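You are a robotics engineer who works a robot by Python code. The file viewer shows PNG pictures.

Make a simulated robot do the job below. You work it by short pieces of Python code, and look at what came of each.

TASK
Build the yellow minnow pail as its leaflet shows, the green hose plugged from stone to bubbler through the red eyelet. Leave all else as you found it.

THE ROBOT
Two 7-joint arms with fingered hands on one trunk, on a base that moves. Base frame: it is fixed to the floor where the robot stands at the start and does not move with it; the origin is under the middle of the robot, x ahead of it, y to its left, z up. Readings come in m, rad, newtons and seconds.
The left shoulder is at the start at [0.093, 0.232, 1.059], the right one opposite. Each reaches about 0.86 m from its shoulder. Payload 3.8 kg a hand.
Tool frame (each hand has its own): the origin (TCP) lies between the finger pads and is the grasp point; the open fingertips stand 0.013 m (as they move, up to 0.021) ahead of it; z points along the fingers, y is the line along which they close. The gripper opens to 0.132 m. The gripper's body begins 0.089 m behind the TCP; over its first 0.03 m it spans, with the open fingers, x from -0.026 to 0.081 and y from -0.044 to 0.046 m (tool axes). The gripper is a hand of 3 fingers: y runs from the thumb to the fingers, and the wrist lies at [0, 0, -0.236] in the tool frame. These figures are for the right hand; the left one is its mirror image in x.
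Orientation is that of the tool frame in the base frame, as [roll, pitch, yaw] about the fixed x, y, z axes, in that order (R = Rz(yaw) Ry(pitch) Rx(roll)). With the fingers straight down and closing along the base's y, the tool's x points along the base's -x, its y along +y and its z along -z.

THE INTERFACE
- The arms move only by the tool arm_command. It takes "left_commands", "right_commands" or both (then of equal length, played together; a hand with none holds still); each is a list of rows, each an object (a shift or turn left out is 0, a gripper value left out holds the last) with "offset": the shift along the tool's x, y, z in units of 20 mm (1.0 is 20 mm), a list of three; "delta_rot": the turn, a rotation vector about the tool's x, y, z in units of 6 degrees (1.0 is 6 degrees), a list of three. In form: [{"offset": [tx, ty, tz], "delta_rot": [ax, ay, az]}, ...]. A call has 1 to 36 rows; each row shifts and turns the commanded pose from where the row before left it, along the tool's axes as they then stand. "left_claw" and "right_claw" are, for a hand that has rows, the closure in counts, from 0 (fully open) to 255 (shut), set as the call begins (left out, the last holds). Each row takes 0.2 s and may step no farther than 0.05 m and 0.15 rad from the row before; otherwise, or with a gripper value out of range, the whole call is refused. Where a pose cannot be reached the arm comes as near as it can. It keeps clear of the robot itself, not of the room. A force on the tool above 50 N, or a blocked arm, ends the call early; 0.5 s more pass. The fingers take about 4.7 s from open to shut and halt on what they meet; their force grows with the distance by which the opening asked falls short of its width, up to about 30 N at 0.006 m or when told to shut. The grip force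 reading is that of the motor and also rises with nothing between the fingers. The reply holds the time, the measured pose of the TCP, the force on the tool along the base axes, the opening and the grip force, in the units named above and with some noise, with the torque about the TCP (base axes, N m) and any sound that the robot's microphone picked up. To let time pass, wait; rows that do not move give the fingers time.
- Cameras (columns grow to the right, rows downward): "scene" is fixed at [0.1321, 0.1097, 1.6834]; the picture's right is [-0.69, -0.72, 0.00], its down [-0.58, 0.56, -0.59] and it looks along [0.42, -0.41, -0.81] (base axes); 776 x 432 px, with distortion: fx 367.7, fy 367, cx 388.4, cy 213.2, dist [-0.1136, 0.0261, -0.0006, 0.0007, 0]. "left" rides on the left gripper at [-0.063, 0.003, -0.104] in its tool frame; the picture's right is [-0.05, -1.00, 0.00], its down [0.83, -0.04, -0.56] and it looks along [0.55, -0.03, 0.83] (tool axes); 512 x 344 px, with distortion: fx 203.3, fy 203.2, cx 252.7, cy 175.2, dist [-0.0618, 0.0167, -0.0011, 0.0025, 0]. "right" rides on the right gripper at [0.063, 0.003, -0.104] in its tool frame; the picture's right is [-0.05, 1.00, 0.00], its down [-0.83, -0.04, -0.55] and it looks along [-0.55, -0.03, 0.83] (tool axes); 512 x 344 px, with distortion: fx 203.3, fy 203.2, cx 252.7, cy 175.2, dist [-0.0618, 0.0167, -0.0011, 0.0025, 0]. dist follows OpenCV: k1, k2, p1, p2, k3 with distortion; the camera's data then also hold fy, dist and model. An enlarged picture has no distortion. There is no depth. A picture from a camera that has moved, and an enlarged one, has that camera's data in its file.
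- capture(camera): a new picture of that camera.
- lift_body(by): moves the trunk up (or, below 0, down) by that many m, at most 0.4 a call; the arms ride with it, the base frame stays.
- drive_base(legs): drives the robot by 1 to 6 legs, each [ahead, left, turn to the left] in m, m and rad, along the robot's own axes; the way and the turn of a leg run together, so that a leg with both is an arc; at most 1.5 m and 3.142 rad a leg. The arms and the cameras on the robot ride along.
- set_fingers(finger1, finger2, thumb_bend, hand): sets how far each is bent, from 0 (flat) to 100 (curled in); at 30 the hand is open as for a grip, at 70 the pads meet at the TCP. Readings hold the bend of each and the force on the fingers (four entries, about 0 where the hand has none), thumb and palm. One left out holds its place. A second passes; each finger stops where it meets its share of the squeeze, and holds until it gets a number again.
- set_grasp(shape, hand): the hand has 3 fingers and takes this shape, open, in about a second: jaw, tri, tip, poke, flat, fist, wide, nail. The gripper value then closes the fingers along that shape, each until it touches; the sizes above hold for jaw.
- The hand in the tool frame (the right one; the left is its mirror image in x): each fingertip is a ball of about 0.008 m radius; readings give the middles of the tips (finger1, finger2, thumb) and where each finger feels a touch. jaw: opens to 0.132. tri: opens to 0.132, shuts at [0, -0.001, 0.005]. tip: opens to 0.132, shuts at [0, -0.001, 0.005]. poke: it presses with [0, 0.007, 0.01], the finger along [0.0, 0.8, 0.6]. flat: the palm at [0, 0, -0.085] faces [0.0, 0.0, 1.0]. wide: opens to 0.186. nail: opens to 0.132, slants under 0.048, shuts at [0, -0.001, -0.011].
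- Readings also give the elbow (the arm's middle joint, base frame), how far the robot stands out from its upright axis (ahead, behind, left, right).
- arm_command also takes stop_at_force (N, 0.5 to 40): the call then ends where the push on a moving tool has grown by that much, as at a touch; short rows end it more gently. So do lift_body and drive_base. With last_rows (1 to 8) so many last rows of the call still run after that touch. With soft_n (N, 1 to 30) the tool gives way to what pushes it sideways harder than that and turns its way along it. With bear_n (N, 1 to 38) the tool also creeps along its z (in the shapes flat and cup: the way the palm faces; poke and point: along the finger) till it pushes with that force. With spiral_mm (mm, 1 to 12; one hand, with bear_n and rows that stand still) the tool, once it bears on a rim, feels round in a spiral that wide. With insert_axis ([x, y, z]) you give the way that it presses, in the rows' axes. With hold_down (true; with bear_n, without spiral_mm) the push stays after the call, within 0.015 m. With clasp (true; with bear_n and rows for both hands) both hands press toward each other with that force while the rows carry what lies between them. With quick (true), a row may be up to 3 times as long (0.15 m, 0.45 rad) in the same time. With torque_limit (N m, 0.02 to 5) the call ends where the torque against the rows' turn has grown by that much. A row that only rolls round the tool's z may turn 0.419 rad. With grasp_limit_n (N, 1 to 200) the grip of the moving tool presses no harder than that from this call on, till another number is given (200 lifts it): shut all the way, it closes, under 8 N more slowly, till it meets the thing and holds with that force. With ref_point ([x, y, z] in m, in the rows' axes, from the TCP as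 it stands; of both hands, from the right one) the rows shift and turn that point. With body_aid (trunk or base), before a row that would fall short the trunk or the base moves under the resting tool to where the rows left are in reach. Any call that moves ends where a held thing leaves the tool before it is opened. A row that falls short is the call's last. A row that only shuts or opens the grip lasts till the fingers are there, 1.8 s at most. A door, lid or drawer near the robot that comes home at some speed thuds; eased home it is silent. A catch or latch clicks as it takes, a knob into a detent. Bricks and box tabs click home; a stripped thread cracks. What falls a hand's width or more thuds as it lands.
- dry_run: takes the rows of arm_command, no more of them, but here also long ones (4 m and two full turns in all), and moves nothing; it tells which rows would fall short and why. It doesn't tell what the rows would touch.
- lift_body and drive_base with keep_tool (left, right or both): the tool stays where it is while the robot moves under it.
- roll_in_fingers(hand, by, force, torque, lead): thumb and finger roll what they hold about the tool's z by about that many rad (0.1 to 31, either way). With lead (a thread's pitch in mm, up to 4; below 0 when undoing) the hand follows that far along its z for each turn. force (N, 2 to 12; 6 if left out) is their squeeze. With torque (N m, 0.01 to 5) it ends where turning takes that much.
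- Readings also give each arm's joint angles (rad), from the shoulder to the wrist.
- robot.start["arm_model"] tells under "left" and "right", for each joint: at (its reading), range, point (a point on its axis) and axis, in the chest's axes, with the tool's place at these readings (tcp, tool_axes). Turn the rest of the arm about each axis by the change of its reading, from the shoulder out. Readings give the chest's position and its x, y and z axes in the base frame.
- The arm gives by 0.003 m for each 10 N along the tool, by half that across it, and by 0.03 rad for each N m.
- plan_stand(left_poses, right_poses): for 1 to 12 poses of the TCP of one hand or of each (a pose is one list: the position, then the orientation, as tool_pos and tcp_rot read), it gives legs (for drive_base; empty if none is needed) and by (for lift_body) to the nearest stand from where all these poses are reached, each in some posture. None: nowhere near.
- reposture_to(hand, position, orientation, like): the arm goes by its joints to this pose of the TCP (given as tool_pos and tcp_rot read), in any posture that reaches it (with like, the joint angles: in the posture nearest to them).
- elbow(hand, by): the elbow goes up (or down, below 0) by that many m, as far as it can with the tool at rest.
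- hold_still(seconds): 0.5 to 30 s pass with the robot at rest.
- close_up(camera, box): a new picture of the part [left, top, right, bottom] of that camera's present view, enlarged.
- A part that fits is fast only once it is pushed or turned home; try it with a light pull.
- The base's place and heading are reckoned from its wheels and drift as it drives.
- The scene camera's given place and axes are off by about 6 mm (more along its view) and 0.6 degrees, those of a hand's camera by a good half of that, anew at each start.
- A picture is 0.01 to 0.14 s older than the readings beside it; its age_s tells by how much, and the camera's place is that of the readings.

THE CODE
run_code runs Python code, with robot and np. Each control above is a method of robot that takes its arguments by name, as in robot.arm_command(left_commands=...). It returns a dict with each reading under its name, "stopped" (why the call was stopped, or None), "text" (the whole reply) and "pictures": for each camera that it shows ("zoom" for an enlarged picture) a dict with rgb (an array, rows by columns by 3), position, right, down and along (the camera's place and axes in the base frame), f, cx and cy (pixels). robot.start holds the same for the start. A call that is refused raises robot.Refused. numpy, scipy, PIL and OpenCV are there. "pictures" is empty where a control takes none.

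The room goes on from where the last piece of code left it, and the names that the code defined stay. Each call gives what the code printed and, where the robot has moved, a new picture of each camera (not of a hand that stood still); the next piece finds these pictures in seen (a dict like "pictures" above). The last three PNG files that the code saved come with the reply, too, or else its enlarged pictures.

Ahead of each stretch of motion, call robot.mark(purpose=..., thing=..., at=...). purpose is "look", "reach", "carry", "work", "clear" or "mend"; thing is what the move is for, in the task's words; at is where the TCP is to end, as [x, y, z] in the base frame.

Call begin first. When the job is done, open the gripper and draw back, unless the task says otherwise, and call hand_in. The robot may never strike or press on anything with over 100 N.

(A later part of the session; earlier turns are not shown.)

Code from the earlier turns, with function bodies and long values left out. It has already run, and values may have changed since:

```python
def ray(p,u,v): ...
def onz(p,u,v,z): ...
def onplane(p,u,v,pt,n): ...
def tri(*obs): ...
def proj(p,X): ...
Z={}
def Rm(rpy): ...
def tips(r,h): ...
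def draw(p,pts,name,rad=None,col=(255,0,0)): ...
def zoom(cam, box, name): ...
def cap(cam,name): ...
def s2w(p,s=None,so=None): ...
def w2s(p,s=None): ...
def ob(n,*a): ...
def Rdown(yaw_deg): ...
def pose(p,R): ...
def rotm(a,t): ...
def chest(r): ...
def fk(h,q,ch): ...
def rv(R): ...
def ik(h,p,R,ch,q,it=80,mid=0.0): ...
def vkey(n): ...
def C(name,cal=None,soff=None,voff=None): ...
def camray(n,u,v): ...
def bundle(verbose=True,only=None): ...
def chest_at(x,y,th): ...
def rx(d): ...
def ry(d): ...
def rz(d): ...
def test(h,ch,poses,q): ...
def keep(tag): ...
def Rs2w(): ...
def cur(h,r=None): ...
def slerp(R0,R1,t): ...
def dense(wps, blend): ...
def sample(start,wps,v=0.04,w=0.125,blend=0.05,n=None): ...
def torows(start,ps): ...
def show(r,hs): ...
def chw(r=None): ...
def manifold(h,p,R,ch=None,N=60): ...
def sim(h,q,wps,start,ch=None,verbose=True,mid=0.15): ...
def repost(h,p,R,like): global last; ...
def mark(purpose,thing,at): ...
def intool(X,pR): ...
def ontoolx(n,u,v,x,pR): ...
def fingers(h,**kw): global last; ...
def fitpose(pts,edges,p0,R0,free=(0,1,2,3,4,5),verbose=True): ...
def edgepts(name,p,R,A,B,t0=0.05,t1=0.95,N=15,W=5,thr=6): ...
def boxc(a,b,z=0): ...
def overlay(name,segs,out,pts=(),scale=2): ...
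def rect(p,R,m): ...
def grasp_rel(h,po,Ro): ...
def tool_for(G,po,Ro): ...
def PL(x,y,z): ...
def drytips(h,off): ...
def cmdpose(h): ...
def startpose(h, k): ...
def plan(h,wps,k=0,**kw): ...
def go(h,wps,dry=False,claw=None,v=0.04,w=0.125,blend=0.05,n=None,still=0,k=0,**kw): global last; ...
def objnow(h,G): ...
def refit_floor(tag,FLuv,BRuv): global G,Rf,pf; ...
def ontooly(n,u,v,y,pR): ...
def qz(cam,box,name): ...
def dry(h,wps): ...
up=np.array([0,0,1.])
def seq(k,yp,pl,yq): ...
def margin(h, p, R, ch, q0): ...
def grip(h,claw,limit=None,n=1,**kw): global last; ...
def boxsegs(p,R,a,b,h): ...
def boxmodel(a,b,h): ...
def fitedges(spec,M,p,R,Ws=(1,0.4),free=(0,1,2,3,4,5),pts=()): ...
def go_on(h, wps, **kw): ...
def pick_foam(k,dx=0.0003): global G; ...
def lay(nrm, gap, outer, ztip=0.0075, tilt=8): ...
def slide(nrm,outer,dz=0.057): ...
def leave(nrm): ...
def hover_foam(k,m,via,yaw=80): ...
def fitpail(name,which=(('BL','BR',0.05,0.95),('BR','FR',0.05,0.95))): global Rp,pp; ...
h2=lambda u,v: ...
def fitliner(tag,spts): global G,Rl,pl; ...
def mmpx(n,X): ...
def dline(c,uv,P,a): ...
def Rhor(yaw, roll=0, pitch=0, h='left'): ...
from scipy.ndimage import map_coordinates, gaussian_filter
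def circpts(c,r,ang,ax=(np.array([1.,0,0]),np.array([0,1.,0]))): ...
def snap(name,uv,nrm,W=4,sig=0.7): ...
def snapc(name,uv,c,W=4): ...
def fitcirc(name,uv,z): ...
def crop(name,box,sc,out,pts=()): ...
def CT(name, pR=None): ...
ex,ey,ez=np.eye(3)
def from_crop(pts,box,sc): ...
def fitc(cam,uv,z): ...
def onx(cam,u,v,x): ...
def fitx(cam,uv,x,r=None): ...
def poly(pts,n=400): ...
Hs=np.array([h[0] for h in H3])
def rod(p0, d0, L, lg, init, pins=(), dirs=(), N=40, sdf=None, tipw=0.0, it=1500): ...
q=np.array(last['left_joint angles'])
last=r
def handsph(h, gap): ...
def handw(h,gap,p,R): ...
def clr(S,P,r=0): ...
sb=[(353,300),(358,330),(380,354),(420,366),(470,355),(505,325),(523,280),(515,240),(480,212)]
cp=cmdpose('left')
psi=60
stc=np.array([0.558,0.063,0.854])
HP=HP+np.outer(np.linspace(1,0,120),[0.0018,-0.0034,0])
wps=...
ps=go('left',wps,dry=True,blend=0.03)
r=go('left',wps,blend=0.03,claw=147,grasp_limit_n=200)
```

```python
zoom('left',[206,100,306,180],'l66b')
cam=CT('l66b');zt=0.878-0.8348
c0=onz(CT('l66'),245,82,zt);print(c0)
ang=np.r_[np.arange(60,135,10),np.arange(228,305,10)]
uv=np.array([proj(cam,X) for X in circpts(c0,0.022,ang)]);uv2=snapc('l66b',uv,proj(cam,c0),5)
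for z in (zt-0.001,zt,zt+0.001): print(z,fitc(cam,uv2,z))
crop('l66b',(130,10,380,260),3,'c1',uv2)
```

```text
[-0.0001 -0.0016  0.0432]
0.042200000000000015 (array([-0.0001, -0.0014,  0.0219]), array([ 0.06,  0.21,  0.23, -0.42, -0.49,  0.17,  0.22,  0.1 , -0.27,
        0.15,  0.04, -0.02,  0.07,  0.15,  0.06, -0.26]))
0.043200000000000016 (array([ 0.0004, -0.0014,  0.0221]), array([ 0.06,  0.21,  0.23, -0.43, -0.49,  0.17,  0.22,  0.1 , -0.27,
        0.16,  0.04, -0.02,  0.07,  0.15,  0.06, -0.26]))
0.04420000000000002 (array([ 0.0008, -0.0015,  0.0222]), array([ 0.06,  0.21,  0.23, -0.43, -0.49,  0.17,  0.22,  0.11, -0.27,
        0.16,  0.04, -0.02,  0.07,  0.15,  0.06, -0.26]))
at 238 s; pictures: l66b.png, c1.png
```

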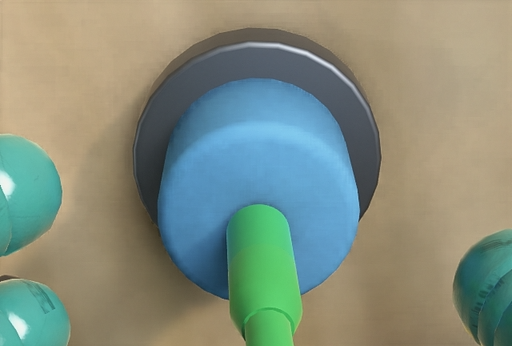

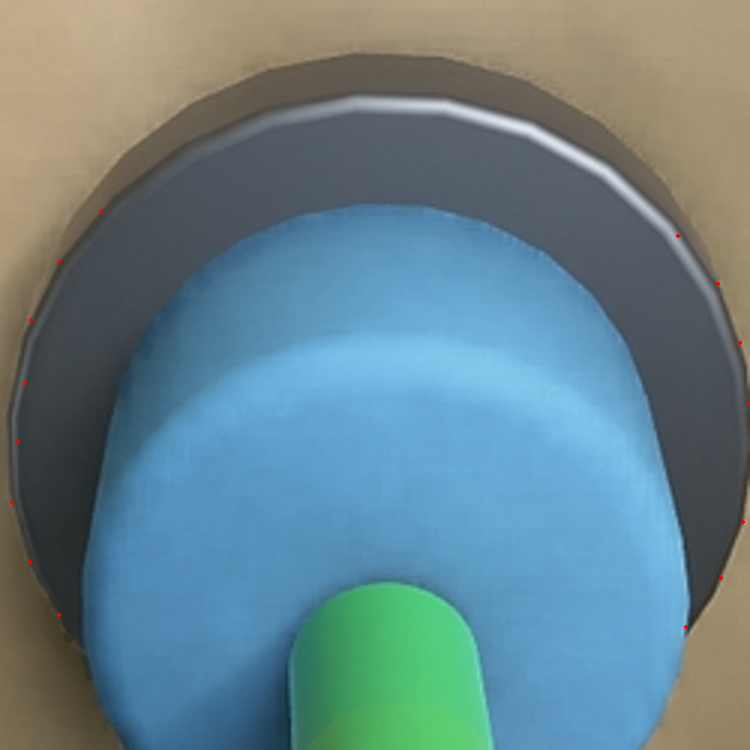

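```python
cp=cmdpose('left')
t=cp[0]+cp[1]@np.array([0.0003,-0.002,0.0238])
r=go('left',[(t,cp[1])],v=0.008,claw=172)
r=grip('left',255,limit=12)
cap('left','L67');zoom('left',[200,115,320,196],'l67')
```

```text
t 239.3 stopped: None
left p [0.5595 0.0606 0.8564] F [0.2, 1.0, -0.3] T [0.0, 0.0, 0.0] gap 0.0422 grip 0.1 bend [57.0, 57.0, 57.0] ff [0.1, 0.0, 0.1, 0.0, 0.0, 0.0] 
  tips [[-0.0116, 0.0291, 0.0049], [0.0122, 0.0284, 0.0061], [0.0001, -0.0301, 0.0038]] q [1.339, 0.73, -1.143, 1.792, -1.827, 1.588, 0.782] elbow [0.4485, 0.3439, 1.093]
  > left joints allow a turn about the tool's z of: [3.84, -2.443]
  > stops so far: 1
  err mm [ 1.1312 -0.6035  1.2   ] deg [-0.2366  0.1632 -0.0124] track [ 1.1312 -0.6035  1.2   ]
t 240.7 stopped: None
left p [0.5597 0.0606 0.8563] F [0.0, -0.2, 0.3] T [0.03, 0.05, 0.05] gap 0.0243 grip 8.9 bend [62.0, 64.0, 63.0] ff [3.9, 3.5, 0.0, 0.1, 7.3, 0.0] 
  tips [[-0.0118, 0.0208, 0.0052], [0.0126, 0.0198, 0.0049], [0.0002, -0.0211, 0.0041]] q [1.339, 0.73, -1.143, 1.792, -1.829, 1.587, 0.782] elbow [0.4485, 0.3439, 1.093]
  > left_mean force: [-0.02, -0.03, 0.4]
  > left_touch: [[-0.009, 0.015, 0.0047], [0.0078, 0.0137, 0.0046], [-0.0008, -0.0144, 0.0033]]
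  > right_mean force: [-0.11, -0.02, 0.02]
  > left joints allow a turn about the tool's z of: [3.84, -2.443]
  > stops so far: 1
at 241 s; pictures: scene, left, L67.png, l67.png
```

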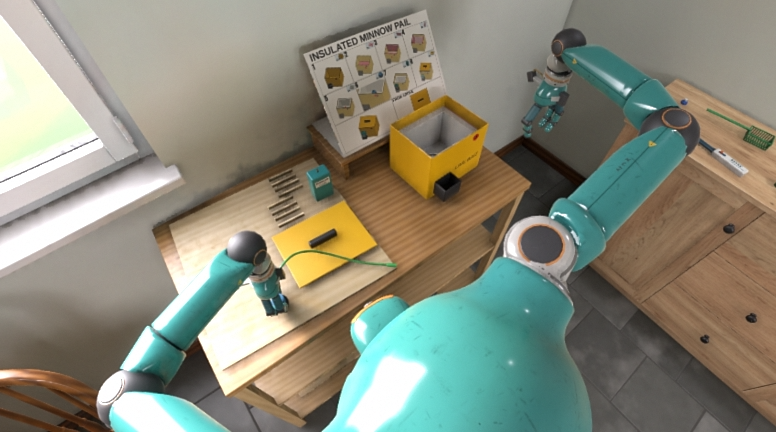

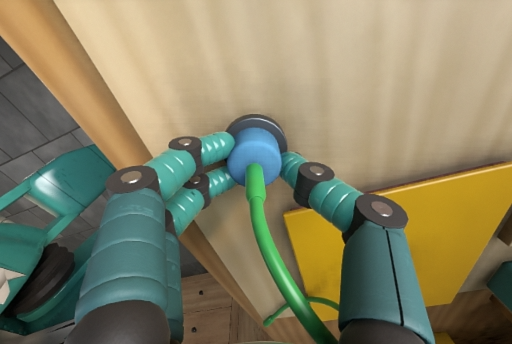

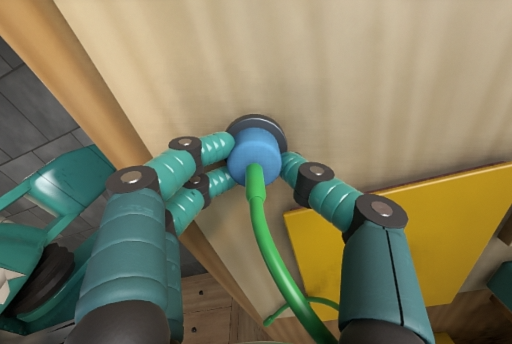

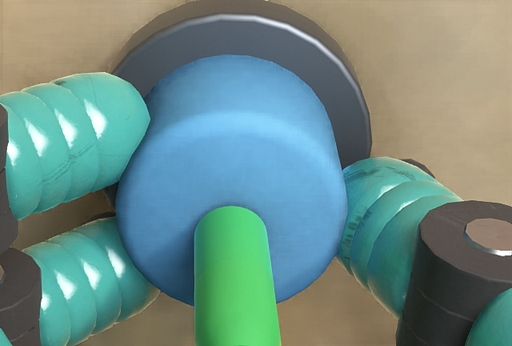

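```python
import matplotlib
```

```text
Traceback (most recent call last):
  File "code159", line 1, in <module>
    import matplotlib
ModuleNotFoundError: No module named 'matplotlib'
at 241 s; pictures: none, as the robot has not moved
```

```python
LG=0.107
ini=np.array([[0,0,0],[0.01,0,0.03],[0.05,0,0.05],[0.12,0,0.03],[0.2,0,-0.04],[0.33,0,-0.055]])
for H in (0.055,0.10,0.14,0.17,0.19,0.21,0.23,0.25,0.3):
    X=rod(np.zeros(3),up,0.408,LG,ini,sdf=lambda X:np.minimum(X[:,2]+H,np.where(X[:,0]<0.04,0.056-X[:,2],1)),tipw=0.03);ini=X
    d=X[-1]-X[-8];g=X[-8]
    print(H,'tip',X[-1],'grab',g,'slope at grab',np.degrees(np.arctan2(X[-9,2]-X[-7,2],X[-7,0]-X[-9,0])).round(1),'apex',X[np.argmax(X[:,2])])
```

```text
0.055 tip [ 0.3605  0.     -0.0522] grab [ 0.2892  0.     -0.0497] slope at grab 6.6 apex [0.0564 0.     0.0467]
0.1 tip [ 0.3447  0.     -0.0977] grab [ 0.2743  0.     -0.0867] slope at grab 15.2 apex [0.048  0.     0.0431]
0.14 tip [ 0.3257  0.     -0.1376] grab [ 0.2589  0.     -0.1126] slope at grab 26.2 apex [0.0488 0.     0.0415]
0.17 tip [ 0.3062  0.     -0.1676] grab [ 0.2447  0.     -0.1315] slope at grab 35.3 apex [0.0494 0.     0.0403]
0.19 tip [ 0.2898  0.     -0.1876] grab [ 0.2334  0.     -0.1439] slope at grab 42.0 apex [0.0498 0.     0.0395]
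0.21 tip [ 0.27    0.     -0.2076] grab [ 0.2203  0.     -0.1564] slope at grab 49.4 apex [0.04   0.     0.0387]
0.23 tip [ 0.2456  0.     -0.2275] grab [ 0.2047  0.     -0.1691] slope at grab 57.7 apex [0.0405 0.     0.0378]
0.25 tip [ 0.2147  0.     -0.2475] grab [ 0.1852  0.     -0.1825] slope at grab 67.1 apex [0.0412 0.     0.0366]
0.3 tip [ 0.1304  0.     -0.2912] grab [ 0.1265  0.     -0.2199] slope at grab 86.6 apex [0.0345 0.     0.0302]
at 241 s; pictures: none, as the robot has not moved
```

```python
B0=np.array([0.4397,-0.2165,0.832])
cl_=cmdpose('left');cr_=cmdpose('right')
ql=np.array(last['left_joint angles']);qr=np.array(last['right_joint angles'])
for hd in (45,55,67):
    u_=rz(hd)@ex;S_=B0+0.283*u_;S_[2]=0.856+0.14
    G_=B0+0.058*u_+0.049*up;RG=Rhor(hd,0,47,'right')
    print('heading',hd,S_,G_)
    wr=[(np.array([0.42,-0.40,1.0]),Rhor(hd*0.6,0,65,'right')),(G_-0.065*RG[:,2],RG),(G_-0.005*RG[:,2],RG)]
    qs,w=sim('right',qr,wr,cr_,chw());go('right',wr,dry=True)
print('--- pail stand')
for sx,sy in ((0.13,-0.47),(0.13,-0.42),(0.10,-0.45)):
    ch=chest_at(sx,sy,0);print(sx,sy)
    off=np.array([sx-0.1245,sy+0.0167,0])
    sim('left',ql,[(PL(0.0015,0,0.06),Rdown(31)),(PL(0.0015,0,-0.122),Rdown(31))],(cl_[0]+off,cl_[1]),ch)
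    sim('right',qs[-1],[(PL(-0.17,-0.13,0.04),Rhor(35,0,70,'right')),(PL(0.002,-0.0612,0.04),Rdown(190)),(PL(0.002,-0.0612,-0.017),Rdown(190)),(PL(-0.06,-0.0612,-0.017),Rdown(190)),(PL(-0.115,-0.0612,-0.017),Rdown(176))],(wr[-1][0]+off,wr[-1][1]),ch)
```

```text
heading 45 [ 0.6398 -0.0164  0.996 ] [ 0.4807 -0.1755  0.881 ]
   [ 0.42 -0.4   1.  ] [ 1.66  2.36 -1.6   2.49 -1.35  0.88 -1.61] 0.0 elbow [ 0.06 -0.54  1.28]
   [ 0.449 -0.207  0.929] [ 2.17  1.68 -2.56  2.51 -2.7   0.22 -0.5 ] 0.0299 elbow [ 0.26 -0.54  1.29]
   [ 0.478 -0.178  0.885] [ 1.49  1.52 -1.87  2.51 -2.86  0.53 -0.35] 0.0299 elbow [ 0.31 -0.54  1.22]
16 rows right hand would fall short: row 10, 11, 12, 13 (row 10: joint 2, 4 at its end (1 is at the shoulder); short by 0.029 m and 0.07 rad; another posture of the arm reaches the last pose; with body_aid the robot looks for a place from which the rows are in reach)
right fingertips at the last pose, as now bent (base frame): [[0.509, -0.187, 0.889], [0.496, -0.199, 0.873], [0.456, -0.148, 0.882]]
heading 55 [0.602  0.0153 0.996 ] [ 0.473 -0.169  0.881]
   [ 0.42 -0.4   1.  ] [ 1.67  2.35 -1.62  2.45 -1.29  0.9  -1.78] 0.0 elbow [ 0.06 -0.54  1.28]
   [ 0.448 -0.205  0.929] [ 2.19  1.71 -2.56  2.51 -2.36  0.18 -0.97] 0.0145 elbow [ 0.25 -0.55  1.29]
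   [ 0.471 -0.172  0.885] [ 1.55  1.53 -1.93  2.5  -2.79  0.42 -0.53] 0.0145 elbow [ 0.31 -0.54  1.23]
16 rows right hand would fall short: row 11, 12, 13, 14 (row 11: joint 2, 4 at its end (1 is at the shoulder); short by 0.029 m and 0.07 rad; another posture of the arm reaches the last pose; with body_aid the robot looks for a place from which the rows are in reach)
right fingertips at the last pose, as now bent (base frame): [[0.503, -0.176, 0.889], [0.493, -0.19, 0.873], [0.444, -0.147, 0.882]]
heading 67 [0.5503 0.044  0.996 ] [ 0.4624 -0.1631  0.881 ]
   [ 0.42 -0.4   1.  ] [ 1.68  2.34 -1.63  2.41 -1.21  0.92 -1.97] 0.0 elbow [ 0.06 -0.55  1.28]
   [ 0.445 -0.204  0.929] [ 1.86  1.77 -2.16  2.5  -1.58  0.27 -1.87] 0.0001 elbow [ 0.24 -0.56  1.27]
   [ 0.461 -0.166  0.885] [ 1.51  1.55 -1.86  2.44 -2.24  0.28 -1.21] 0.0001 elbow [ 0.3  -0.54  1.22]
17 rows every row is in reach
right fingertips at the last pose, as now bent (base frame): [[0.494, -0.163, 0.889], [0.487, -0.179, 0.873], [0.431, -0.147, 0.882]]
--- pail stand
0.13 -0.47
   [ 0.616 -0.559  1.055] [ 1.98  0.33 -1.25  1.11 -1.41  1.68  0.18] 0.0 elbow [ 0.49 -0.29  1.25]
   [ 0.616 -0.559  0.873] [ 1.77  0.26 -1.5   1.14 -1.5   1.36  0.2 ] 0.0 elbow [ 0.49 -0.29  1.17]
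   [ 0.436 -0.676  1.035] [ 2.89  1.55 -2.56  2.51 -1.28  0.87 -1.04] 0.0267 elbow [ 0.25 -0.96  1.38]
   [ 0.612 -0.62   1.035] [ 2.28  0.99 -1.98  1.69 -1.01  1.22 -0.83] 0.0267 elbow [ 0.42 -0.83  1.36]
   [ 0.612 -0.62   0.978] [ 2.14  0.97 -1.95  1.73 -1.13  1.15 -0.76] 0.0267 elbow [ 0.44 -0.84  1.32]
   [ 0.551 -0.615  0.978] [ 2.16  1.06 -1.91  1.98 -1.22  1.14 -0.56] 0.0267 elbow [ 0.42 -0.86  1.33]
   [ 0.496 -0.611  0.978] [ 2.17  1.12 -1.88  2.19 -1.28  1.12 -0.15] 0.0267 elbow [ 0.41 -0.87  1.33]
0.13 -0.42
   [ 0.616 -0.559  1.055] [ 2.04  0.15 -1.27  0.86 -1.4   1.68  0.12] 0.0 elbow [ 0.47 -0.3   1.25]
   [ 0.616 -0.559  0.873] [ 1.8   0.08 -1.5   0.89 -1.47  1.37  0.14] 0.0 elbow [ 0.48 -0.3   1.16]
   [ 0.436 -0.676  1.035] [ 2.93  1.92 -2.56  2.51 -1.37  1.16 -1.19] 0.0207 elbow [ 0.2  -0.96  1.29]
   [ 0.612 -0.62   1.035] [ 2.25  1.11 -1.99  1.72 -1.06  1.25 -0.9 ] 0.0207 elbow [ 0.4  -0.82  1.35]
   [ 0.612 -0.62   0.978] [ 2.11  1.1  -1.95  1.76 -1.17  1.17 -0.84] 0.0207 elbow [ 0.42 -0.82  1.32]
   [ 0.551 -0.615  0.978] [ 2.12  1.21 -1.9   2.02 -1.26  1.17 -0.66] 0.0207 elbow [ 0.4  -0.85  1.32]
   [ 0.496 -0.611  0.978] [ 2.12  1.28 -1.86  2.23 -1.32  1.18 -0.25] 0.0207 elbow [ 0.38 -0.87  1.32]
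0.1 -0.45
   [ 0.616 -0.559  1.055] [ 2.02  0.2  -1.27  0.81 -1.41  1.69  0.02] 0.0 elbow [ 0.44 -0.32  1.25]
   [ 0.616 -0.559  0.873] [ 1.78  0.12 -1.49  0.85 -1.47  1.38  0.04] 0.0 elbow [ 0.45 -0.32  1.16]
   [ 0.436 -0.676  1.035] [ 2.86  1.65 -2.56  2.51 -1.42  0.91 -1.03] 0.0113 elbow [ 0.21 -0.96  1.35]
   [ 0.612 -0.62   1.035] [ 2.2   0.99 -1.93  1.57 -1.04  1.29 -0.92] 0.0113 elbow [ 0.4  -0.82  1.34]
   [ 0.612 -0.62   0.978] [ 2.08  0.98 -1.9   1.6  -1.14  1.21 -0.87] 0.0113 elbow [ 0.41 -0.82  1.31]
   [ 0.551 -0.615  0.978] [ 2.09  1.08 -1.87  1.88 -1.22  1.19 -0.67] 0.0113 elbow [ 0.39 -0.85  1.32]
   [ 0.496 -0.611  0.978] [ 2.11  1.15 -1.85  2.1  -1.28  1.17 -0.26] 0.0113 elbow [ 0.38 -0.86  1.32]
at 241 s; pictures: scene
```

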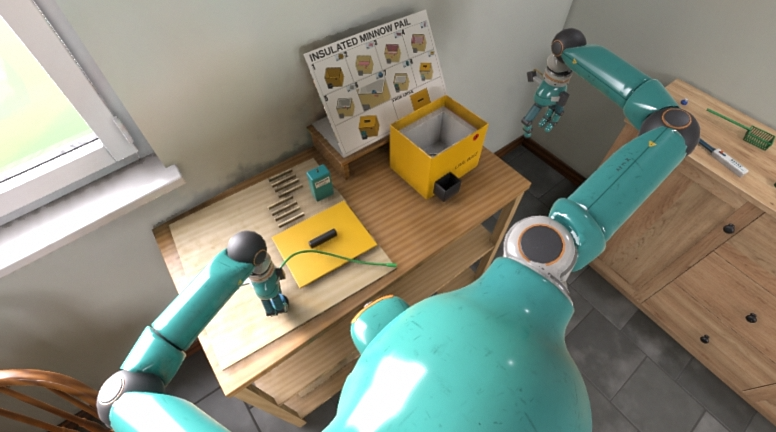

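```python
for hd,sl_ in ((67,28),(60,28),(67,22)):
    u_=rz(hd)@ex
    G_=B0+0.076*(u_*np.cos(np.radians(sl_-4))+up*np.sin(np.radians(sl_-4)));RG=Rhor(hd,0,90-sl_,'right')
    print('heading',hd,G_)
    wr=[(np.array([0.445,-0.43,1.02]),Rhor(hd*0.5,0,82,'right')),(G_-0.05*RG[:,2],RG),(G_-0.005*RG[:,2],RG)]
    qs,w=sim('right',qr,wr,cr_,chw());go('right',wr,dry=True)
```

```text
heading 67 [ 0.4668 -0.1526  0.8629]
   [ 0.445 -0.43   1.02 ] [ 1.66  2.09 -1.44  2.23 -1.26  1.31 -1.68] 0.0 elbow [ 0.14 -0.56  1.28]
   [ 0.458 -0.174  0.907] [ 1.43  1.51 -1.48  2.48 -1.84  0.76 -1.38] 0.0 elbow [ 0.31 -0.54  1.22]
   [ 0.466 -0.155  0.867] [ 1.35  1.37 -1.5   2.41 -2.01  0.76 -1.28] 0.0 elbow [ 0.34 -0.52  1.18]
17 rows every row is in reach
right fingertips at the last pose, as now bent (base frame): [[0.499, -0.151, 0.868], [0.49, -0.17, 0.857], [0.435, -0.136, 0.864]]
heading 60 [ 0.4744 -0.1564  0.8629]
   [ 0.445 -0.43   1.02 ] [ 1.66  2.09 -1.43  2.23 -1.27  1.3  -1.61] 0.0 elbow [ 0.14 -0.56  1.28]
   [ 0.463 -0.177  0.907] [ 1.42  1.51 -1.47  2.5  -1.95  0.79 -1.18] 0.0 elbow [ 0.31 -0.54  1.21]
   [ 0.473 -0.158  0.867] [ 1.33  1.37 -1.48  2.42 -2.11  0.79 -1.1 ] 0.0 elbow [ 0.34 -0.52  1.18]
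16 rows every row is in reach
right fingertips at the last pose, as now bent (base frame): [[0.507, -0.158, 0.869], [0.495, -0.176, 0.857], [0.445, -0.136, 0.864]]
heading 67 [ 0.4679 -0.15    0.8555]
   [ 0.445 -0.43   1.02 ] [ 1.66  2.09 -1.44  2.23 -1.26  1.31 -1.68] 0.0 elbow [ 0.14 -0.56  1.28]
   [ 0.461 -0.167  0.902] [ 1.46  1.4  -1.45  2.44 -1.82  0.91 -1.32] 0.0 elbow [ 0.34 -0.52  1.21]
   [ 0.467 -0.152  0.86 ] [ 1.38  1.29 -1.49  2.37 -1.97  0.9  -1.25] 0.0 elbow [ 0.36 -0.51  1.18]
17 rows every row is in reach
right fingertips at the last pose, as now bent (base frame): [[0.501, -0.148, 0.86], [0.491, -0.168, 0.851], [0.436, -0.134, 0.856]]
at 241 s; pictures: scene
```

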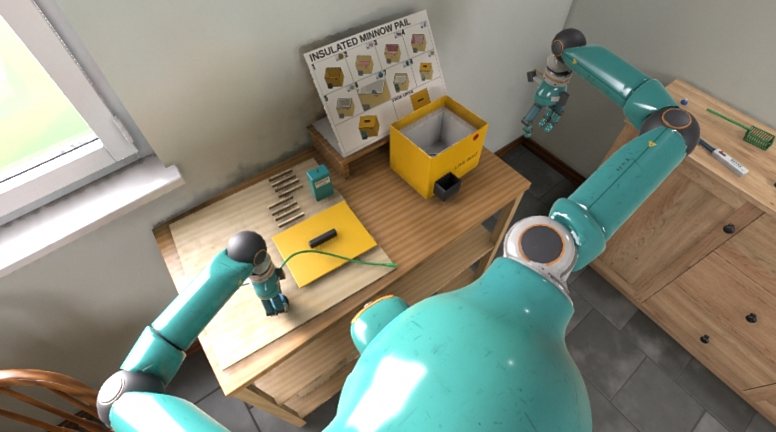

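```python
def go2(wl,wr,n=None,v=0.04,w=0.125,blend=0.05,dry=False,k=0,nl=None,nr=None,**kw):
    global last
    if n is None: n=max(len(plan('left',wl,k,v=v,w=w,blend=blend)[0]),len(plan('right',wr,k,v=v,w=w,blend=blend)[0]))
    rl,pl=plan('left',wl,k,v=v,w=w,blend=blend,n=nl or n);rr,pr=plan('right',wr,k,v=v,w=w,blend=blend,n=nr or n)
    while len(rl)<n: rl.append({'offset':[0,0,0]});pl.append(pl[-1])
    while len(rr)<n: rr.append({'offset':[0,0,0]});pr.append(pr[-1])
    t=robot.dry_run(left_commands=rl,right_commands=rr)['text']
    if dry or 'every row is in reach' not in t:
        print(n,'rows',t)
        if dry: return pl,pr
        raise RuntimeError('not in reach')
    r=robot.arm_command(left_commands=rl,right_commands=rr,**kw);last=r;show(r,['left','right'])
    for h,wp in (('left',wl),('right',wr)):
        p,R=cur(h);print(h,'err mm',1000*(p-wp[-1][0]),'deg',np.degrees(rv(R@wp[-1][1].T)))
    return r
hd=64;sl_=28;u_=rz(hd)@ex
G_=B0+0.076*(u_*np.cos(np.radians(sl_-4))+up*np.sin(np.radians(sl_-4)));RG=Rhor(hd,0,90-sl_,'right')
wr=[(np.array([0.445,-0.43,1.02]),Rhor(hd*0.5,0,82,'right')),(G_-0.045*RG[:,2],RG)]
wl=[(cl_[0]+0.04*up,cl_[1]),(np.array([0.578,0.066,0.951]),cl_[1])]
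mark('reach','green hose (free end), air stone lifted',G_)
r=go2(wl,wr,nl=10,right_claw=207)
cap('right','R68');zoom('right',[190,70,320,230],'r68');zoom('scene',[270,200,430,290],'s68')
```

```text
t 244.5 stopped: None
left p [0.5778 0.0656 0.9492] F [-0.8, -0.6, -1.1] T [0.01, -0.02, 0.02] gap 0.0229 grip 11.9 bend [62.0, 64.0, 63.0] ff [6.2, 5.4, 0.1, 0.1, 11.2, 0.0] 
  tips [[-0.0118, 0.0208, 0.0052], [0.012, 0.0177, 0.0054], [-0.0004, -0.02, 0.0041]] q [1.487, 0.771, -1.038, 1.765, -1.662, 1.721, 0.756] elbow [0.462, 0.3475, 1.1428]
right p [ 0.4596 -0.1741  0.9037] F [-0.8, 0.1, -0.1] T [-0.01, 0.0, 0.03] gap 0.0338 grip 0.0 bend [60.0, 59.0, 60.0] ff [0.1, 0.1, 0.0, 0.0, 0.0, 0.1] 
  tips [[0.0131, 0.0254, 0.0045], [-0.0119, 0.0249, 0.0048], [0.0003, -0.0268, 0.0041]] q [1.564, 1.499, -1.651, 2.487, -1.934, 0.71, -1.239] elbow [0.3277, -0.5306, 1.2314]
  > left_touch: [[-0.0091, 0.0158, 0.0047], [0.0063, 0.0143, 0.0053], [-0.0007, -0.014, 0.0041]]
  > left joints allow a turn about the tool's z of: [3.665, -2.269]
  > right joints allow a turn about the tool's z of: [4.363, -2.269]
  > stops so far: 1
left err mm [-0.204  -0.3648 -1.8   ] deg [-0.2938  0.0639 -0.0121]
right err mm [-1.2967 -1.0544  1.0554] deg [-0.1225 -0.0298 -0.1852]
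at 245 s; pictures: scene, right, left, R68.png, r68.png, s68.png
```

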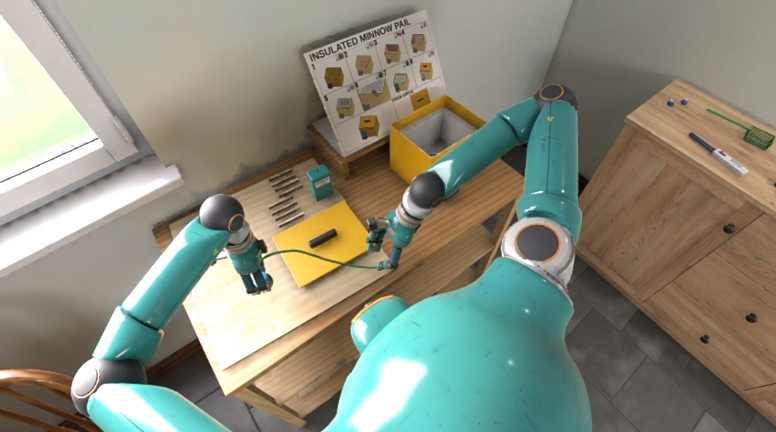

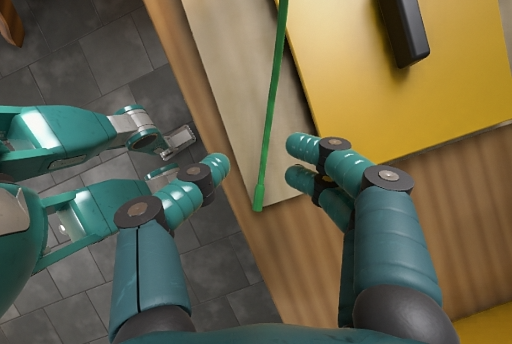

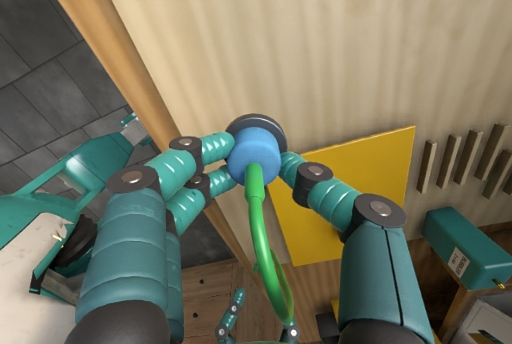

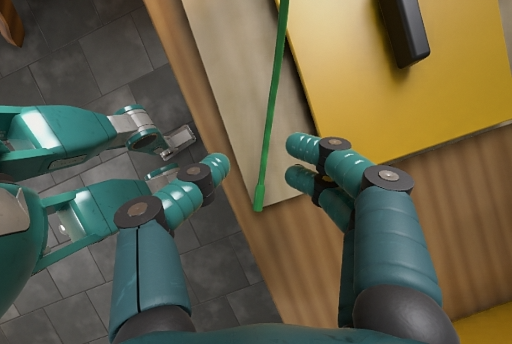

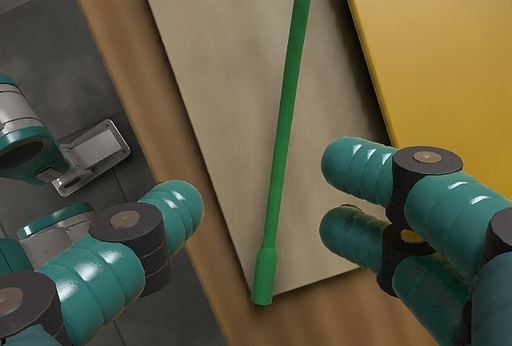

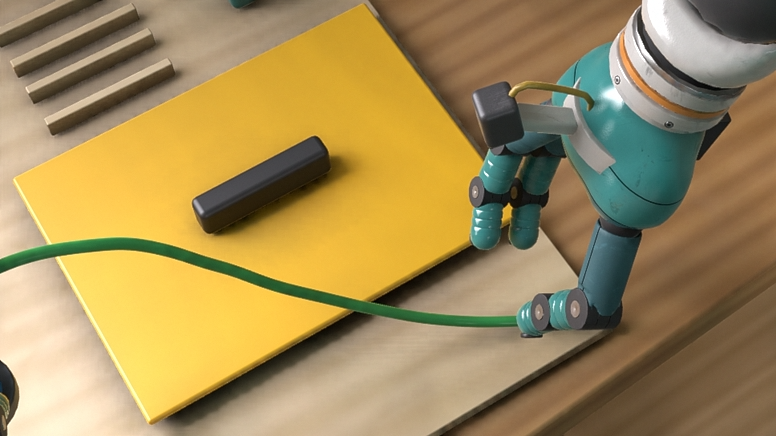

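```python
def greenmask(name):
    im=Z[name]['rgb'].astype(float);R_,G__,B_=im[...,0],im[...,1],im[...,2]
    return (G__>1.25*R_+4)&(G__>1.25*B_+4)
def centreline(name,pts,n=40,W=12):
    P=poly(pts,n);T=np.gradient(P,axis=0);T/=np.linalg.norm(T,axis=1)[:,None];Nn=np.c_[-T[:,1],T[:,0]]
    im=gaussian_filter(Z[name]['rgb'].astype(float),(0.6,0.6,0));s=im.sum(2)+10
    gr=(im[...,1]-np.maximum(im[...,0],im[...,2]))/s
    t=np.arange(-W,W+0.01,0.1);out=[];wd=[]
    for p_,n_ in zip(P,Nn):
        g=map_coordinates(gr,[p_[1]+t*n_[1],p_[0]+t*n_[0]],order=1,mode='nearest');i=np.where(g>0.05)[0]
        if len(i)==0: out.append(p_);wd.append(0);continue
        out.append(p_+n_*(t[i[0]]+t[i[-1]])/2);wd.append(t[i[-1]]-t[i[0]])
    return np.array(out),np.array(wd)
def tricurve(c1,P1,c2,P2,n2=600):
    s=np.r_[0,np.cumsum(np.linalg.norm(np.diff(P2,axis=0),axis=1))];lc=np.array([np.interp(np.linspace(0,s[-1],n2),s,P2[:,k]) for k in (0,1)]).T
    O2=c2['position'];D2=np.array([ray(c2,*x)[1] for x in lc]);out=[];er=[]
    for x in P1:
        o,d=ray(c1,*x);n=np.cross(d,D2);nn=np.linalg.norm(n,axis=1);c=np.abs(n@(O2-o))/nn;j=np.argmin(c)
        t=np.cross(O2-o,D2[j])@n[j]/nn[j]**2;out.append(o+t*d);er.append(c[j])
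    return np.array(out),np.array(er)
P1,w1=centreline('r68',[(269,240),(276,185),(284,120),(292,60),(301,4)],20)
P2,w2=centreline('s68',[(514,321),(460,321),(400,314),(330,299),(260,279),(200,261),(150,247)],30,W=9)
X,e=tricurve(C('r68'),P1,C('s68'),P2)
tipB=onz(C('r68'),261,299,0.832);print('tip',tipB)
pR=cur('right')
for x,e_,w_ in zip(X,e,w1):
    c=C('r68');print(x,round(1000*e_,1),'s',round(1000*np.linalg.norm(x-tipB),1),'tool',np.round(1000*intool(x,pR),1),'dia',round(1000*w_*((x-c['position'])@c['along'])/c['f'],2))
```

```text
tip [ 0.4388 -0.215   0.832 ]
[ 0.4564 -0.1901  0.8502] 21.9 s 35.5 tool [-39.    4.1  39.9] dia 5.72
[ 0.4593 -0.1864  0.845 ] 16.7 s 37.5 tool [-37.3   5.1  46.7] dia 5.82
[ 0.4624 -0.1824  0.8411] 11.3 s 41.3 tool [-34.7   6.1  52.4] dia 5.97
[ 0.4656 -0.1781  0.8389] 5.9 s 46.1 tool [-31.1   7.1  56.9] dia 6.11
[ 0.4688 -0.1736  0.8383] 0.4 s 51.5 tool [-26.6   8.   59.9] dia 6.11
[ 0.4721 -0.1693  0.8393] 0.1 s 57.0 tool [-21.4   9.   61.5] dia 6.06
[ 0.4752 -0.1649  0.8406] 0.1 s 62.5 tool [-16.1   9.8  62.9] dia 6.09
[ 0.4782 -0.1606  0.8419] 0.0 s 67.9 tool [-10.9  10.7  64.2] dia 6.03
[ 0.4812 -0.1565  0.8434] 0.1 s 73.2 tool [-5.8 11.5 65.2] dia 6.09
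[ 0.4842 -0.1524  0.8449] 0.1 s 78.3 tool [-0.7 12.4 66.2] dia 6.06
[ 0.4871 -0.1485  0.8467] 0.2 s 83.4 tool [ 4.3 13.3 66.8] dia 6.02
[ 0.4898 -0.1447  0.8486] 0.0 s 88.4 tool [ 9.3 14.1 67.3] dia 6.02
[ 0.4924 -0.1411  0.8507] 0.0 s 93.2 tool [14.2 14.8 67.6] dia 5.9
[ 0.495  -0.1375  0.8528] 0.1 s 97.9 tool [19.  15.5 67.7] dia 5.97
[ 0.4974 -0.1341  0.8549] 0.0 s 102.5 tool [23.7 16.2 67.7] dia 5.95
[ 0.4998 -0.1308  0.8573] 0.1 s 106.9 tool [28.3 16.9 67.6] dia 5.89
[ 0.5022 -0.1278  0.8596] 0.1 s 111.3 tool [32.7 17.7 67.3] dia 5.87
[ 0.5043 -0.1248  0.8619] 0.1 s 115.4 tool [37.  18.3 66.9] dia 5.92
[ 0.5064 -0.122   0.8645] 0.1 s 119.5 tool [41.3 19.  66.2] dia 5.92
[ 0.5084 -0.1193  0.867 ] 0.0 s 123.3 tool [45.3 19.6 65.5] dia 5.88
at 245 s; pictures: none, as the robot has not moved
```

```python
hd=56;sl_=26
G_=np.array([0.4795,-0.156,0.855]);RG=Rhor(hd,0,90-sl_,'right')
cl_=cmdpose('left')
r=go2([(cl_[0]+np.array([0,-0.003,0.042]),cl_[1])],[(G_-0.032*RG[:,2],RG)],v=0.015,right_claw=220)
zoom('right',[190,70,320,230],'r69');zoom('scene',[300,215,420,283],'s69')
```

```text
t 247.6 stopped: None
left p [0.5771 0.0638 0.9929] F [0.0, -0.1, -1.7] T [-0.02, 0.02, 0.01] gap 0.0229 grip 11.8 bend [62.0, 64.0, 63.0] ff [6.1, 5.6, 0.1, 0.1, 11.3, 0.0] 
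  tips [[-0.0118, 0.0208, 0.0052], [0.012, 0.0177, 0.0054], [-0.0004, -0.02, 0.0041]] q [1.595, 0.801, -1.061, 1.754, -1.557, 1.731, 0.766] elbow [0.4619, 0.3403, 1.1785]
right p [ 0.4713 -0.167   0.8836] F [-0.6, 0.7, -0.4] T [-0.02, 0.01, 0.04] gap 0.0261 grip 0.0 bend [62.0, 63.0, 62.0] ff [0.1, 0.1, 0.1, 0.1, 0.0, 0.0] 
  tips [[0.012, 0.0214, 0.0042], [-0.0119, 0.0213, 0.0042], [0.0003, -0.0225, 0.0037]] q [1.51, 1.4, -1.625, 2.463, -2.089, 0.799, -0.974] elbow [0.3474, -0.5188, 1.2122]
  > left_touch: [[-0.0086, 0.0164, 0.0058], [0.0074, 0.0139, 0.005], [-0.001, -0.0151, 0.0046]]
  > left joints allow a turn about the tool's z of: [3.665, -2.094]
  > right joints allow a turn about the tool's z of: [4.189, -2.793]
  > stops so far: 1
left err mm [-0.5621  1.0872 -0.3333] deg [-0.2938  0.064   0.0109]
right err mm [-0.4018  0.668  -0.1614] deg [-0.0544 -0.0001 -0.1787]
at 248 s; pictures: scene, right, left, r69.png, s69.png
```

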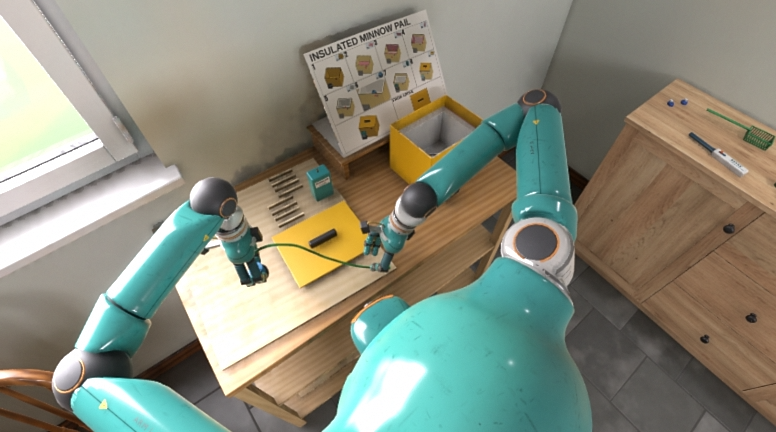

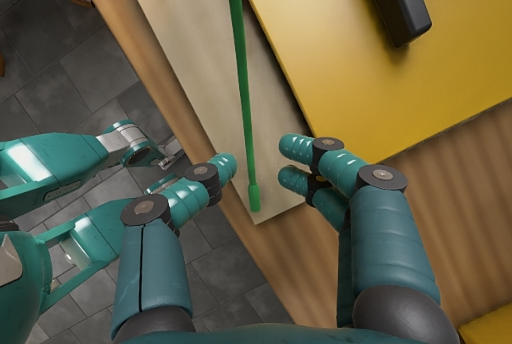

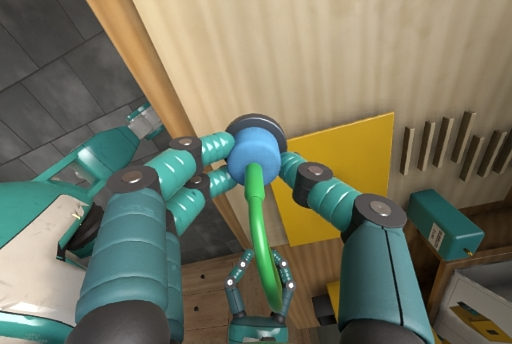

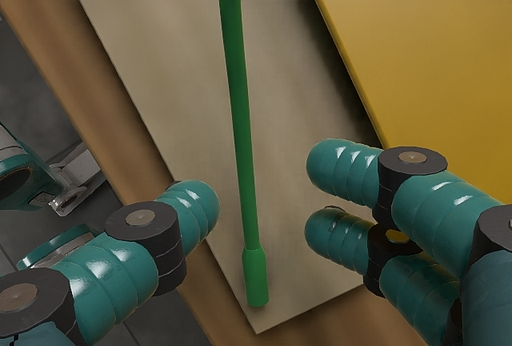

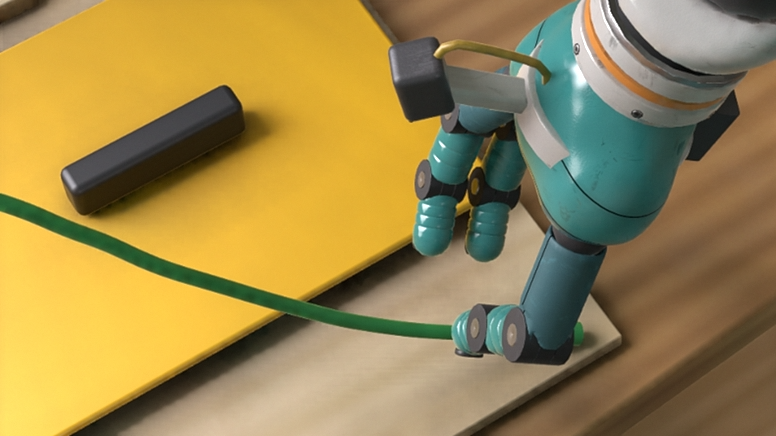

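```python
P1,w1=centreline('r69',[(251,240),(246,185),(240,120),(235,60),(230,4)],20,W=15)
P2,w2=centreline('s69',[(448,332),(400,329),(340,318),(280,303),(200,280),(120,250),(40,218)],30,W=11)
X,e=tricurve(C('r69'),P1,C('s69'),P2)
tipB=onz(C('r69'),258,300,0.832);print('tip',tipB,tri((C('r69'),258,300),(C('s69'),582,334)))
pR=cur('right');print(1000*intool(C('r69')['position'],pR),1000*CT('r69')['position'])
for x,e_,w_ in zip(X,e,w1):
    c=C('r69');print(x,round(1000*e_,1),'s',round(1000*np.linalg.norm(x-tipB),1),'tool',np.round(1000*intool(x,pR),1),'dia',round(1000*w_*((x-c['position'])@c['along'])/c['f'],2))
print('caps',[1000*intool(tri((C('r69'),*a),(C('s69'),*b))[0],pR) for a,b in (((412,157),(421,179)),((141,216),(475,329)),((22,299),(511,334)))])
```

```text
tip [ 0.4445 -0.202   0.832 ] (array([ 0.4445, -0.2019,  0.832 ]), [0.0001, 0.0001])
[  65.4399    1.7813 -107.7155] [  65.6902    0.6263 -107.1407]
[ 0.462  -0.1756  0.866 ] 23.9 s 46.5 tool [-18.8  -2.8  10.4] dia 5.08
[ 0.4637 -0.1723  0.8619] 19.7 s 46.3 tool [-17.3  -3.2  15.7] dia 5.35
[ 0.4657 -0.1689  0.8586] 15.4 s 47.5 tool [-15.2  -3.6  20.4] dia 5.48
[ 0.4678 -0.1653  0.8561] 11.0 s 49.7 tool [-12.5  -3.8  24.5] dia 5.59
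[ 0.4701 -0.1616  0.8546] 6.5 s 52.9 tool [-9.2 -4.  27.7] dia 5.72
[ 0.4724 -0.1578  0.8542] 2.1 s 56.8 tool [-5.4 -4.2 30. ] dia 5.82
[ 0.4748 -0.1541  0.8554] 0.1 s 61.3 tool [-1.  -4.3 30.9] dia 5.86
[ 0.4771 -0.1505  0.8575] 0.1 s 66.1 tool [ 3.8 -4.4 30.9] dia 5.83
[ 0.4794 -0.1471  0.8595] 0.1 s 70.6 tool [ 8.3 -4.4 30.9] dia 5.8
[ 0.4816 -0.1438  0.8616] 0.0 s 75.1 tool [12.8 -4.5 30.7] dia 5.83
[ 0.4837 -0.1406  0.8637] 0.1 s 79.5 tool [17.2 -4.5 30.5] dia 5.89
[ 0.4858 -0.1376  0.866 ] 0.1 s 83.7 tool [21.5 -4.5 30.1] dia 5.87
[ 0.4877 -0.1346  0.8681] 0.0 s 87.8 tool [25.6 -4.6 29.6] dia 5.86
[ 0.4895 -0.1318  0.8704] 0.1 s 91.8 tool [29.6 -4.6 29.1] dia 5.83
[ 0.4912 -0.1291  0.8727] 0.1 s 95.7 tool [33.5 -4.8 28.4] dia 5.8
[ 0.4928 -0.1266  0.8751] 0.1 s 99.4 tool [37.2 -4.9 27.5] dia 5.8
[ 0.4944 -0.1241  0.8773] 0.1 s 103.0 tool [40.8 -4.9 26.9] dia 5.8
[ 0.4959 -0.1218  0.8796] 0.1 s 106.5 tool [44.3 -5.  26. ] dia 5.76
[ 0.4974 -0.1197  0.8818] 0.0 s 109.8 tool [47.6 -5.  25.1] dia 5.75
[ 0.4988 -0.1176  0.8841] 0.0 s 113.0 tool [50.8 -4.9 24.2] dia 5.82
caps [array([ 19.2729,  38.5696, -10.5473]), array([  8.7563, -29.4775, -15.0632]), array([  9.3362, -47.237 , -43.9581])]
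at 248 s; pictures: none, as the robot has not moved
```

```python
for a,b in (((333,166),(432,236)),((329,232),(484,243)),((194,206),(471,332))):
    X_,e_=tri((C('r69'),*a),(C('s69'),*b));print(np.round(1000*intool(X_,pR),1),e_)
tips=np.array([[0.012,0.0214,0.0046],[-0.012,0.0213,0.0046],[0.0002,-0.0225,0.0038]])
def sphout(cam,c,r,n=24):
    d=c-cam['position'];d/=np.linalg.norm(d);a=np.cross(d,[0.3,0.5,0.8]);a/=np.linalg.norm(a);b=np.cross(d,a)
    return [proj(cam,x) for x in circpts(c,r,np.arange(n)*360/n,(a,b))]
pts=sum([sphout(C('r69'),pR[0]+pR[1]@t,0.008) for t in tips],[]);crop('r69',(150,125,390,275),4,'c1',pts)
pts=sum([sphout(C('s69'),pR[0]+pR[1]@t,0.008) for t in tips],[]);crop('s69',(390,200,540,370),5,'c2',pts)
```

```text
[11.  21.9  3.4] [0.0004, 0.0004]
[-12.   21.7   4.1] [0.0005, 0.0005]
[ -0.1 -19.3   4.2] [0.0006, 0.0006]
at 248 s; pictures: c1.png, c2.png
```

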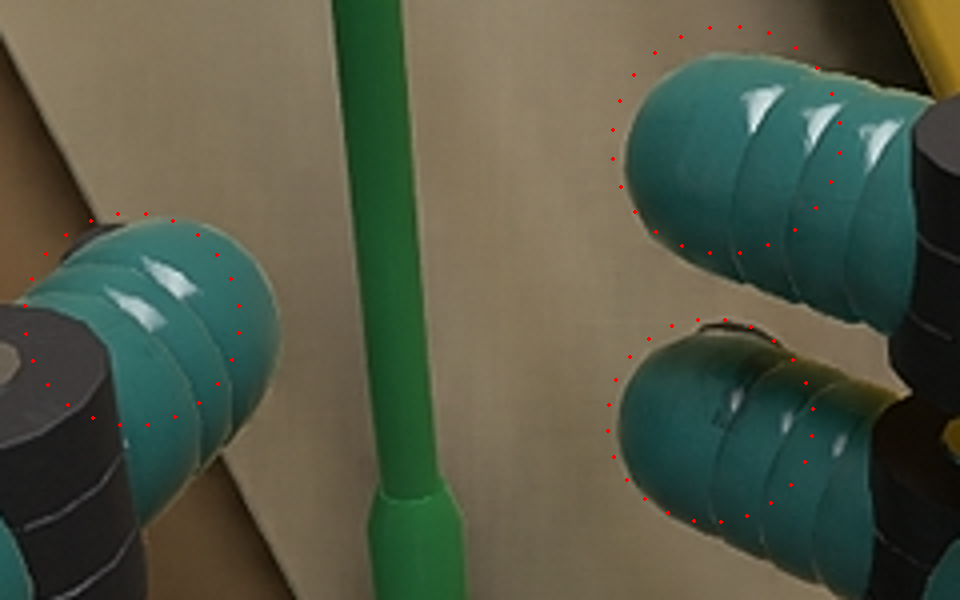

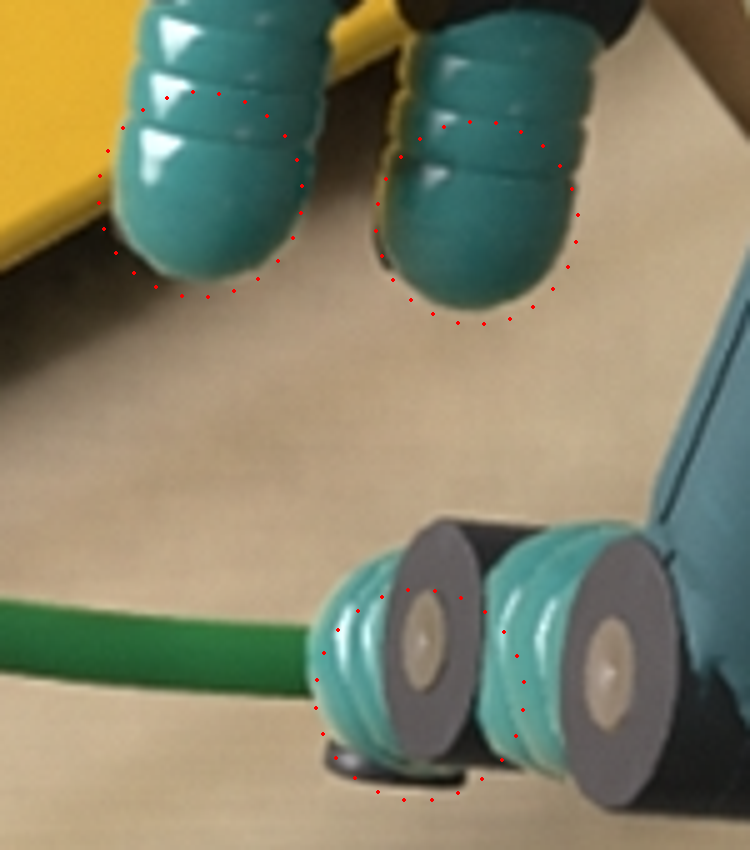

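```python
cr_=cmdpose('right')
t1=cr_[0]+cr_[1]@np.array([0.010,-0.0055,0.011]);t2=cr_[0]+cr_[1]@np.array([0.013,-0.0057,0.0273])
mark('reach','green hose (free end)',t2)
r=go('right',[(t1,cr_[1]),(t2,cr_[1])],v=0.008,blend=0.006,claw=234)
zoom('right',[200,120,320,240],'r70');zoom('scene',[335,235,410,277],'s70')
```

```text
t 249.2 stopped: None
right p [ 0.4806 -0.1438  0.8652] F [0.2, -0.1, -0.2] T [-0.03, 0.0, 0.01] gap 0.0153 grip 0.1 bend [65.0, 66.0, 65.0] ff [0.0, 0.0, 0.0, 0.1, 0.1, 0.0] 
  tips [[0.0123, 0.0162, 0.0056], [-0.0112, 0.0144, 0.0046], [-0.0001, -0.0165, 0.0033]] q [1.501, 1.283, -1.639, 2.41, -2.169, 0.819, -0.885] elbow [0.3754, -0.5005, 1.1932]
  > left_touch: [[-0.0095, 0.016, 0.0052], [0.0071, 0.0138, 0.005], [-0.0013, -0.0143, 0.0036]]
  > right joints allow a turn about the tool's z of: [4.712, -2.967]
  > stops so far: 1
  err mm [-0.0904  0.7213  0.4732] deg [0.0315 0.0258 0.0124] track [-0.0904  0.7213  0.4732]
at 249 s; pictures: scene, right, r70.png, s70.png
```

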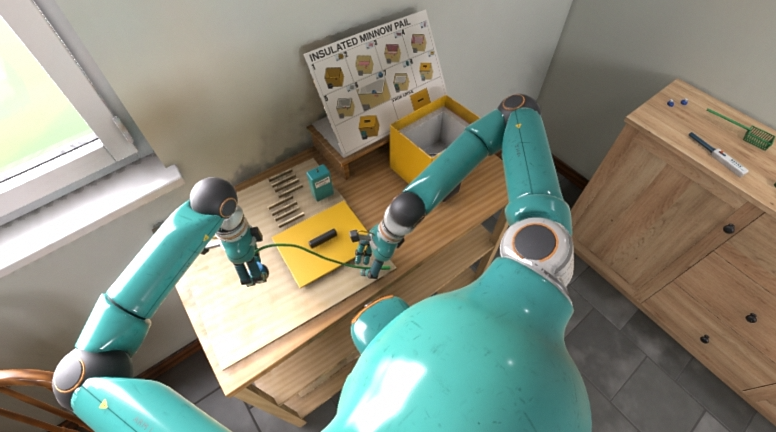

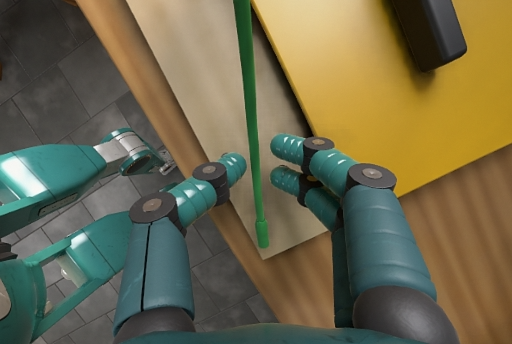

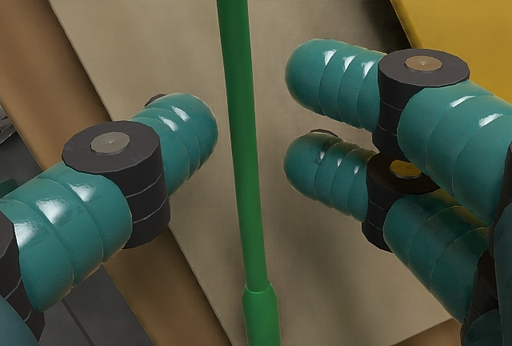

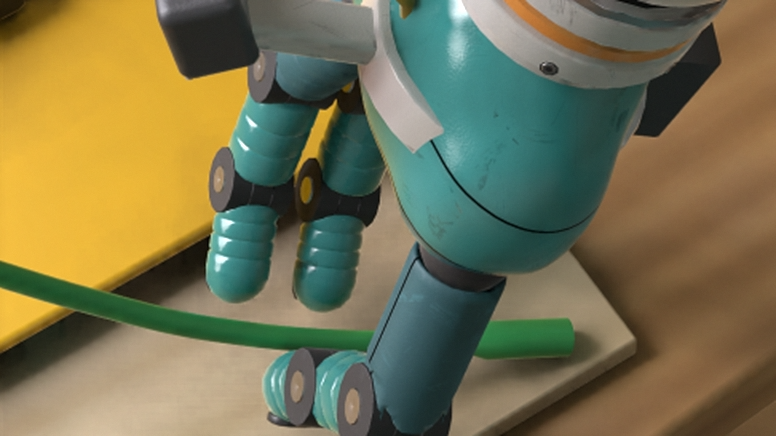

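```python
pR=cur('right')
for a,b in (((321,75),(237,271)),((317,163),(325,281)),((182,126),(294,379))):
    X_,e_=tri((C('r70'),*a),(C('s70'),*b));print(np.round(1000*intool(X_,pR),1),e_)
P1,w1=centreline('r70',[(250,200),(244,140),(238,70),(232,4)],10,W=20)
P2,w2=centreline('s70',[(370,343),(320,340),(260,334),(190,323),(110,307),(40,287)],30,W=16)
X,e=tricurve(C('r70'),P1,C('s70'),P2)
for x,e_ in zip(X,e): print(np.round(1000*intool(x,pR),1),round(1000*e_,1))
print(w2)
```

```text
[10.1 17.9  7.4] [0.0003, 0.0003]
[-13.9  17.8   8.8] [0.0004, 0.0004]
[  0.7 -12.8   4.4] [0.0005, 0.0005]
[-21.    0.8   5.3] 0.1
[-15.5   0.6   6.8] 0.0
[-9.2  0.5  6.7] 0.0
[-3.5  0.4  7.2] 0.0
[2.2 0.3 7.2] 0.1
[7.9 0.2 6.8] 0.0
[13.4  0.2  6. ] 0.1
[18.6  0.   5.2] 0.1
[23.6 -0.1  4.4] 0.0
[28.4 -0.2  3.4] 0.0
[11.6 22.  21.1 21.  20.4 20.3 21.3 25.4 23.8 23.9 24.3 24.2 24.2 24.2
 24.2 24.4 24.4 24.3 24.5 25.2 25.1 26.  26.4 25.7 25.4 24.7 23.8 23.4
 23.6 23.6]
at 249 s; pictures: none, as the robot has not moved
```

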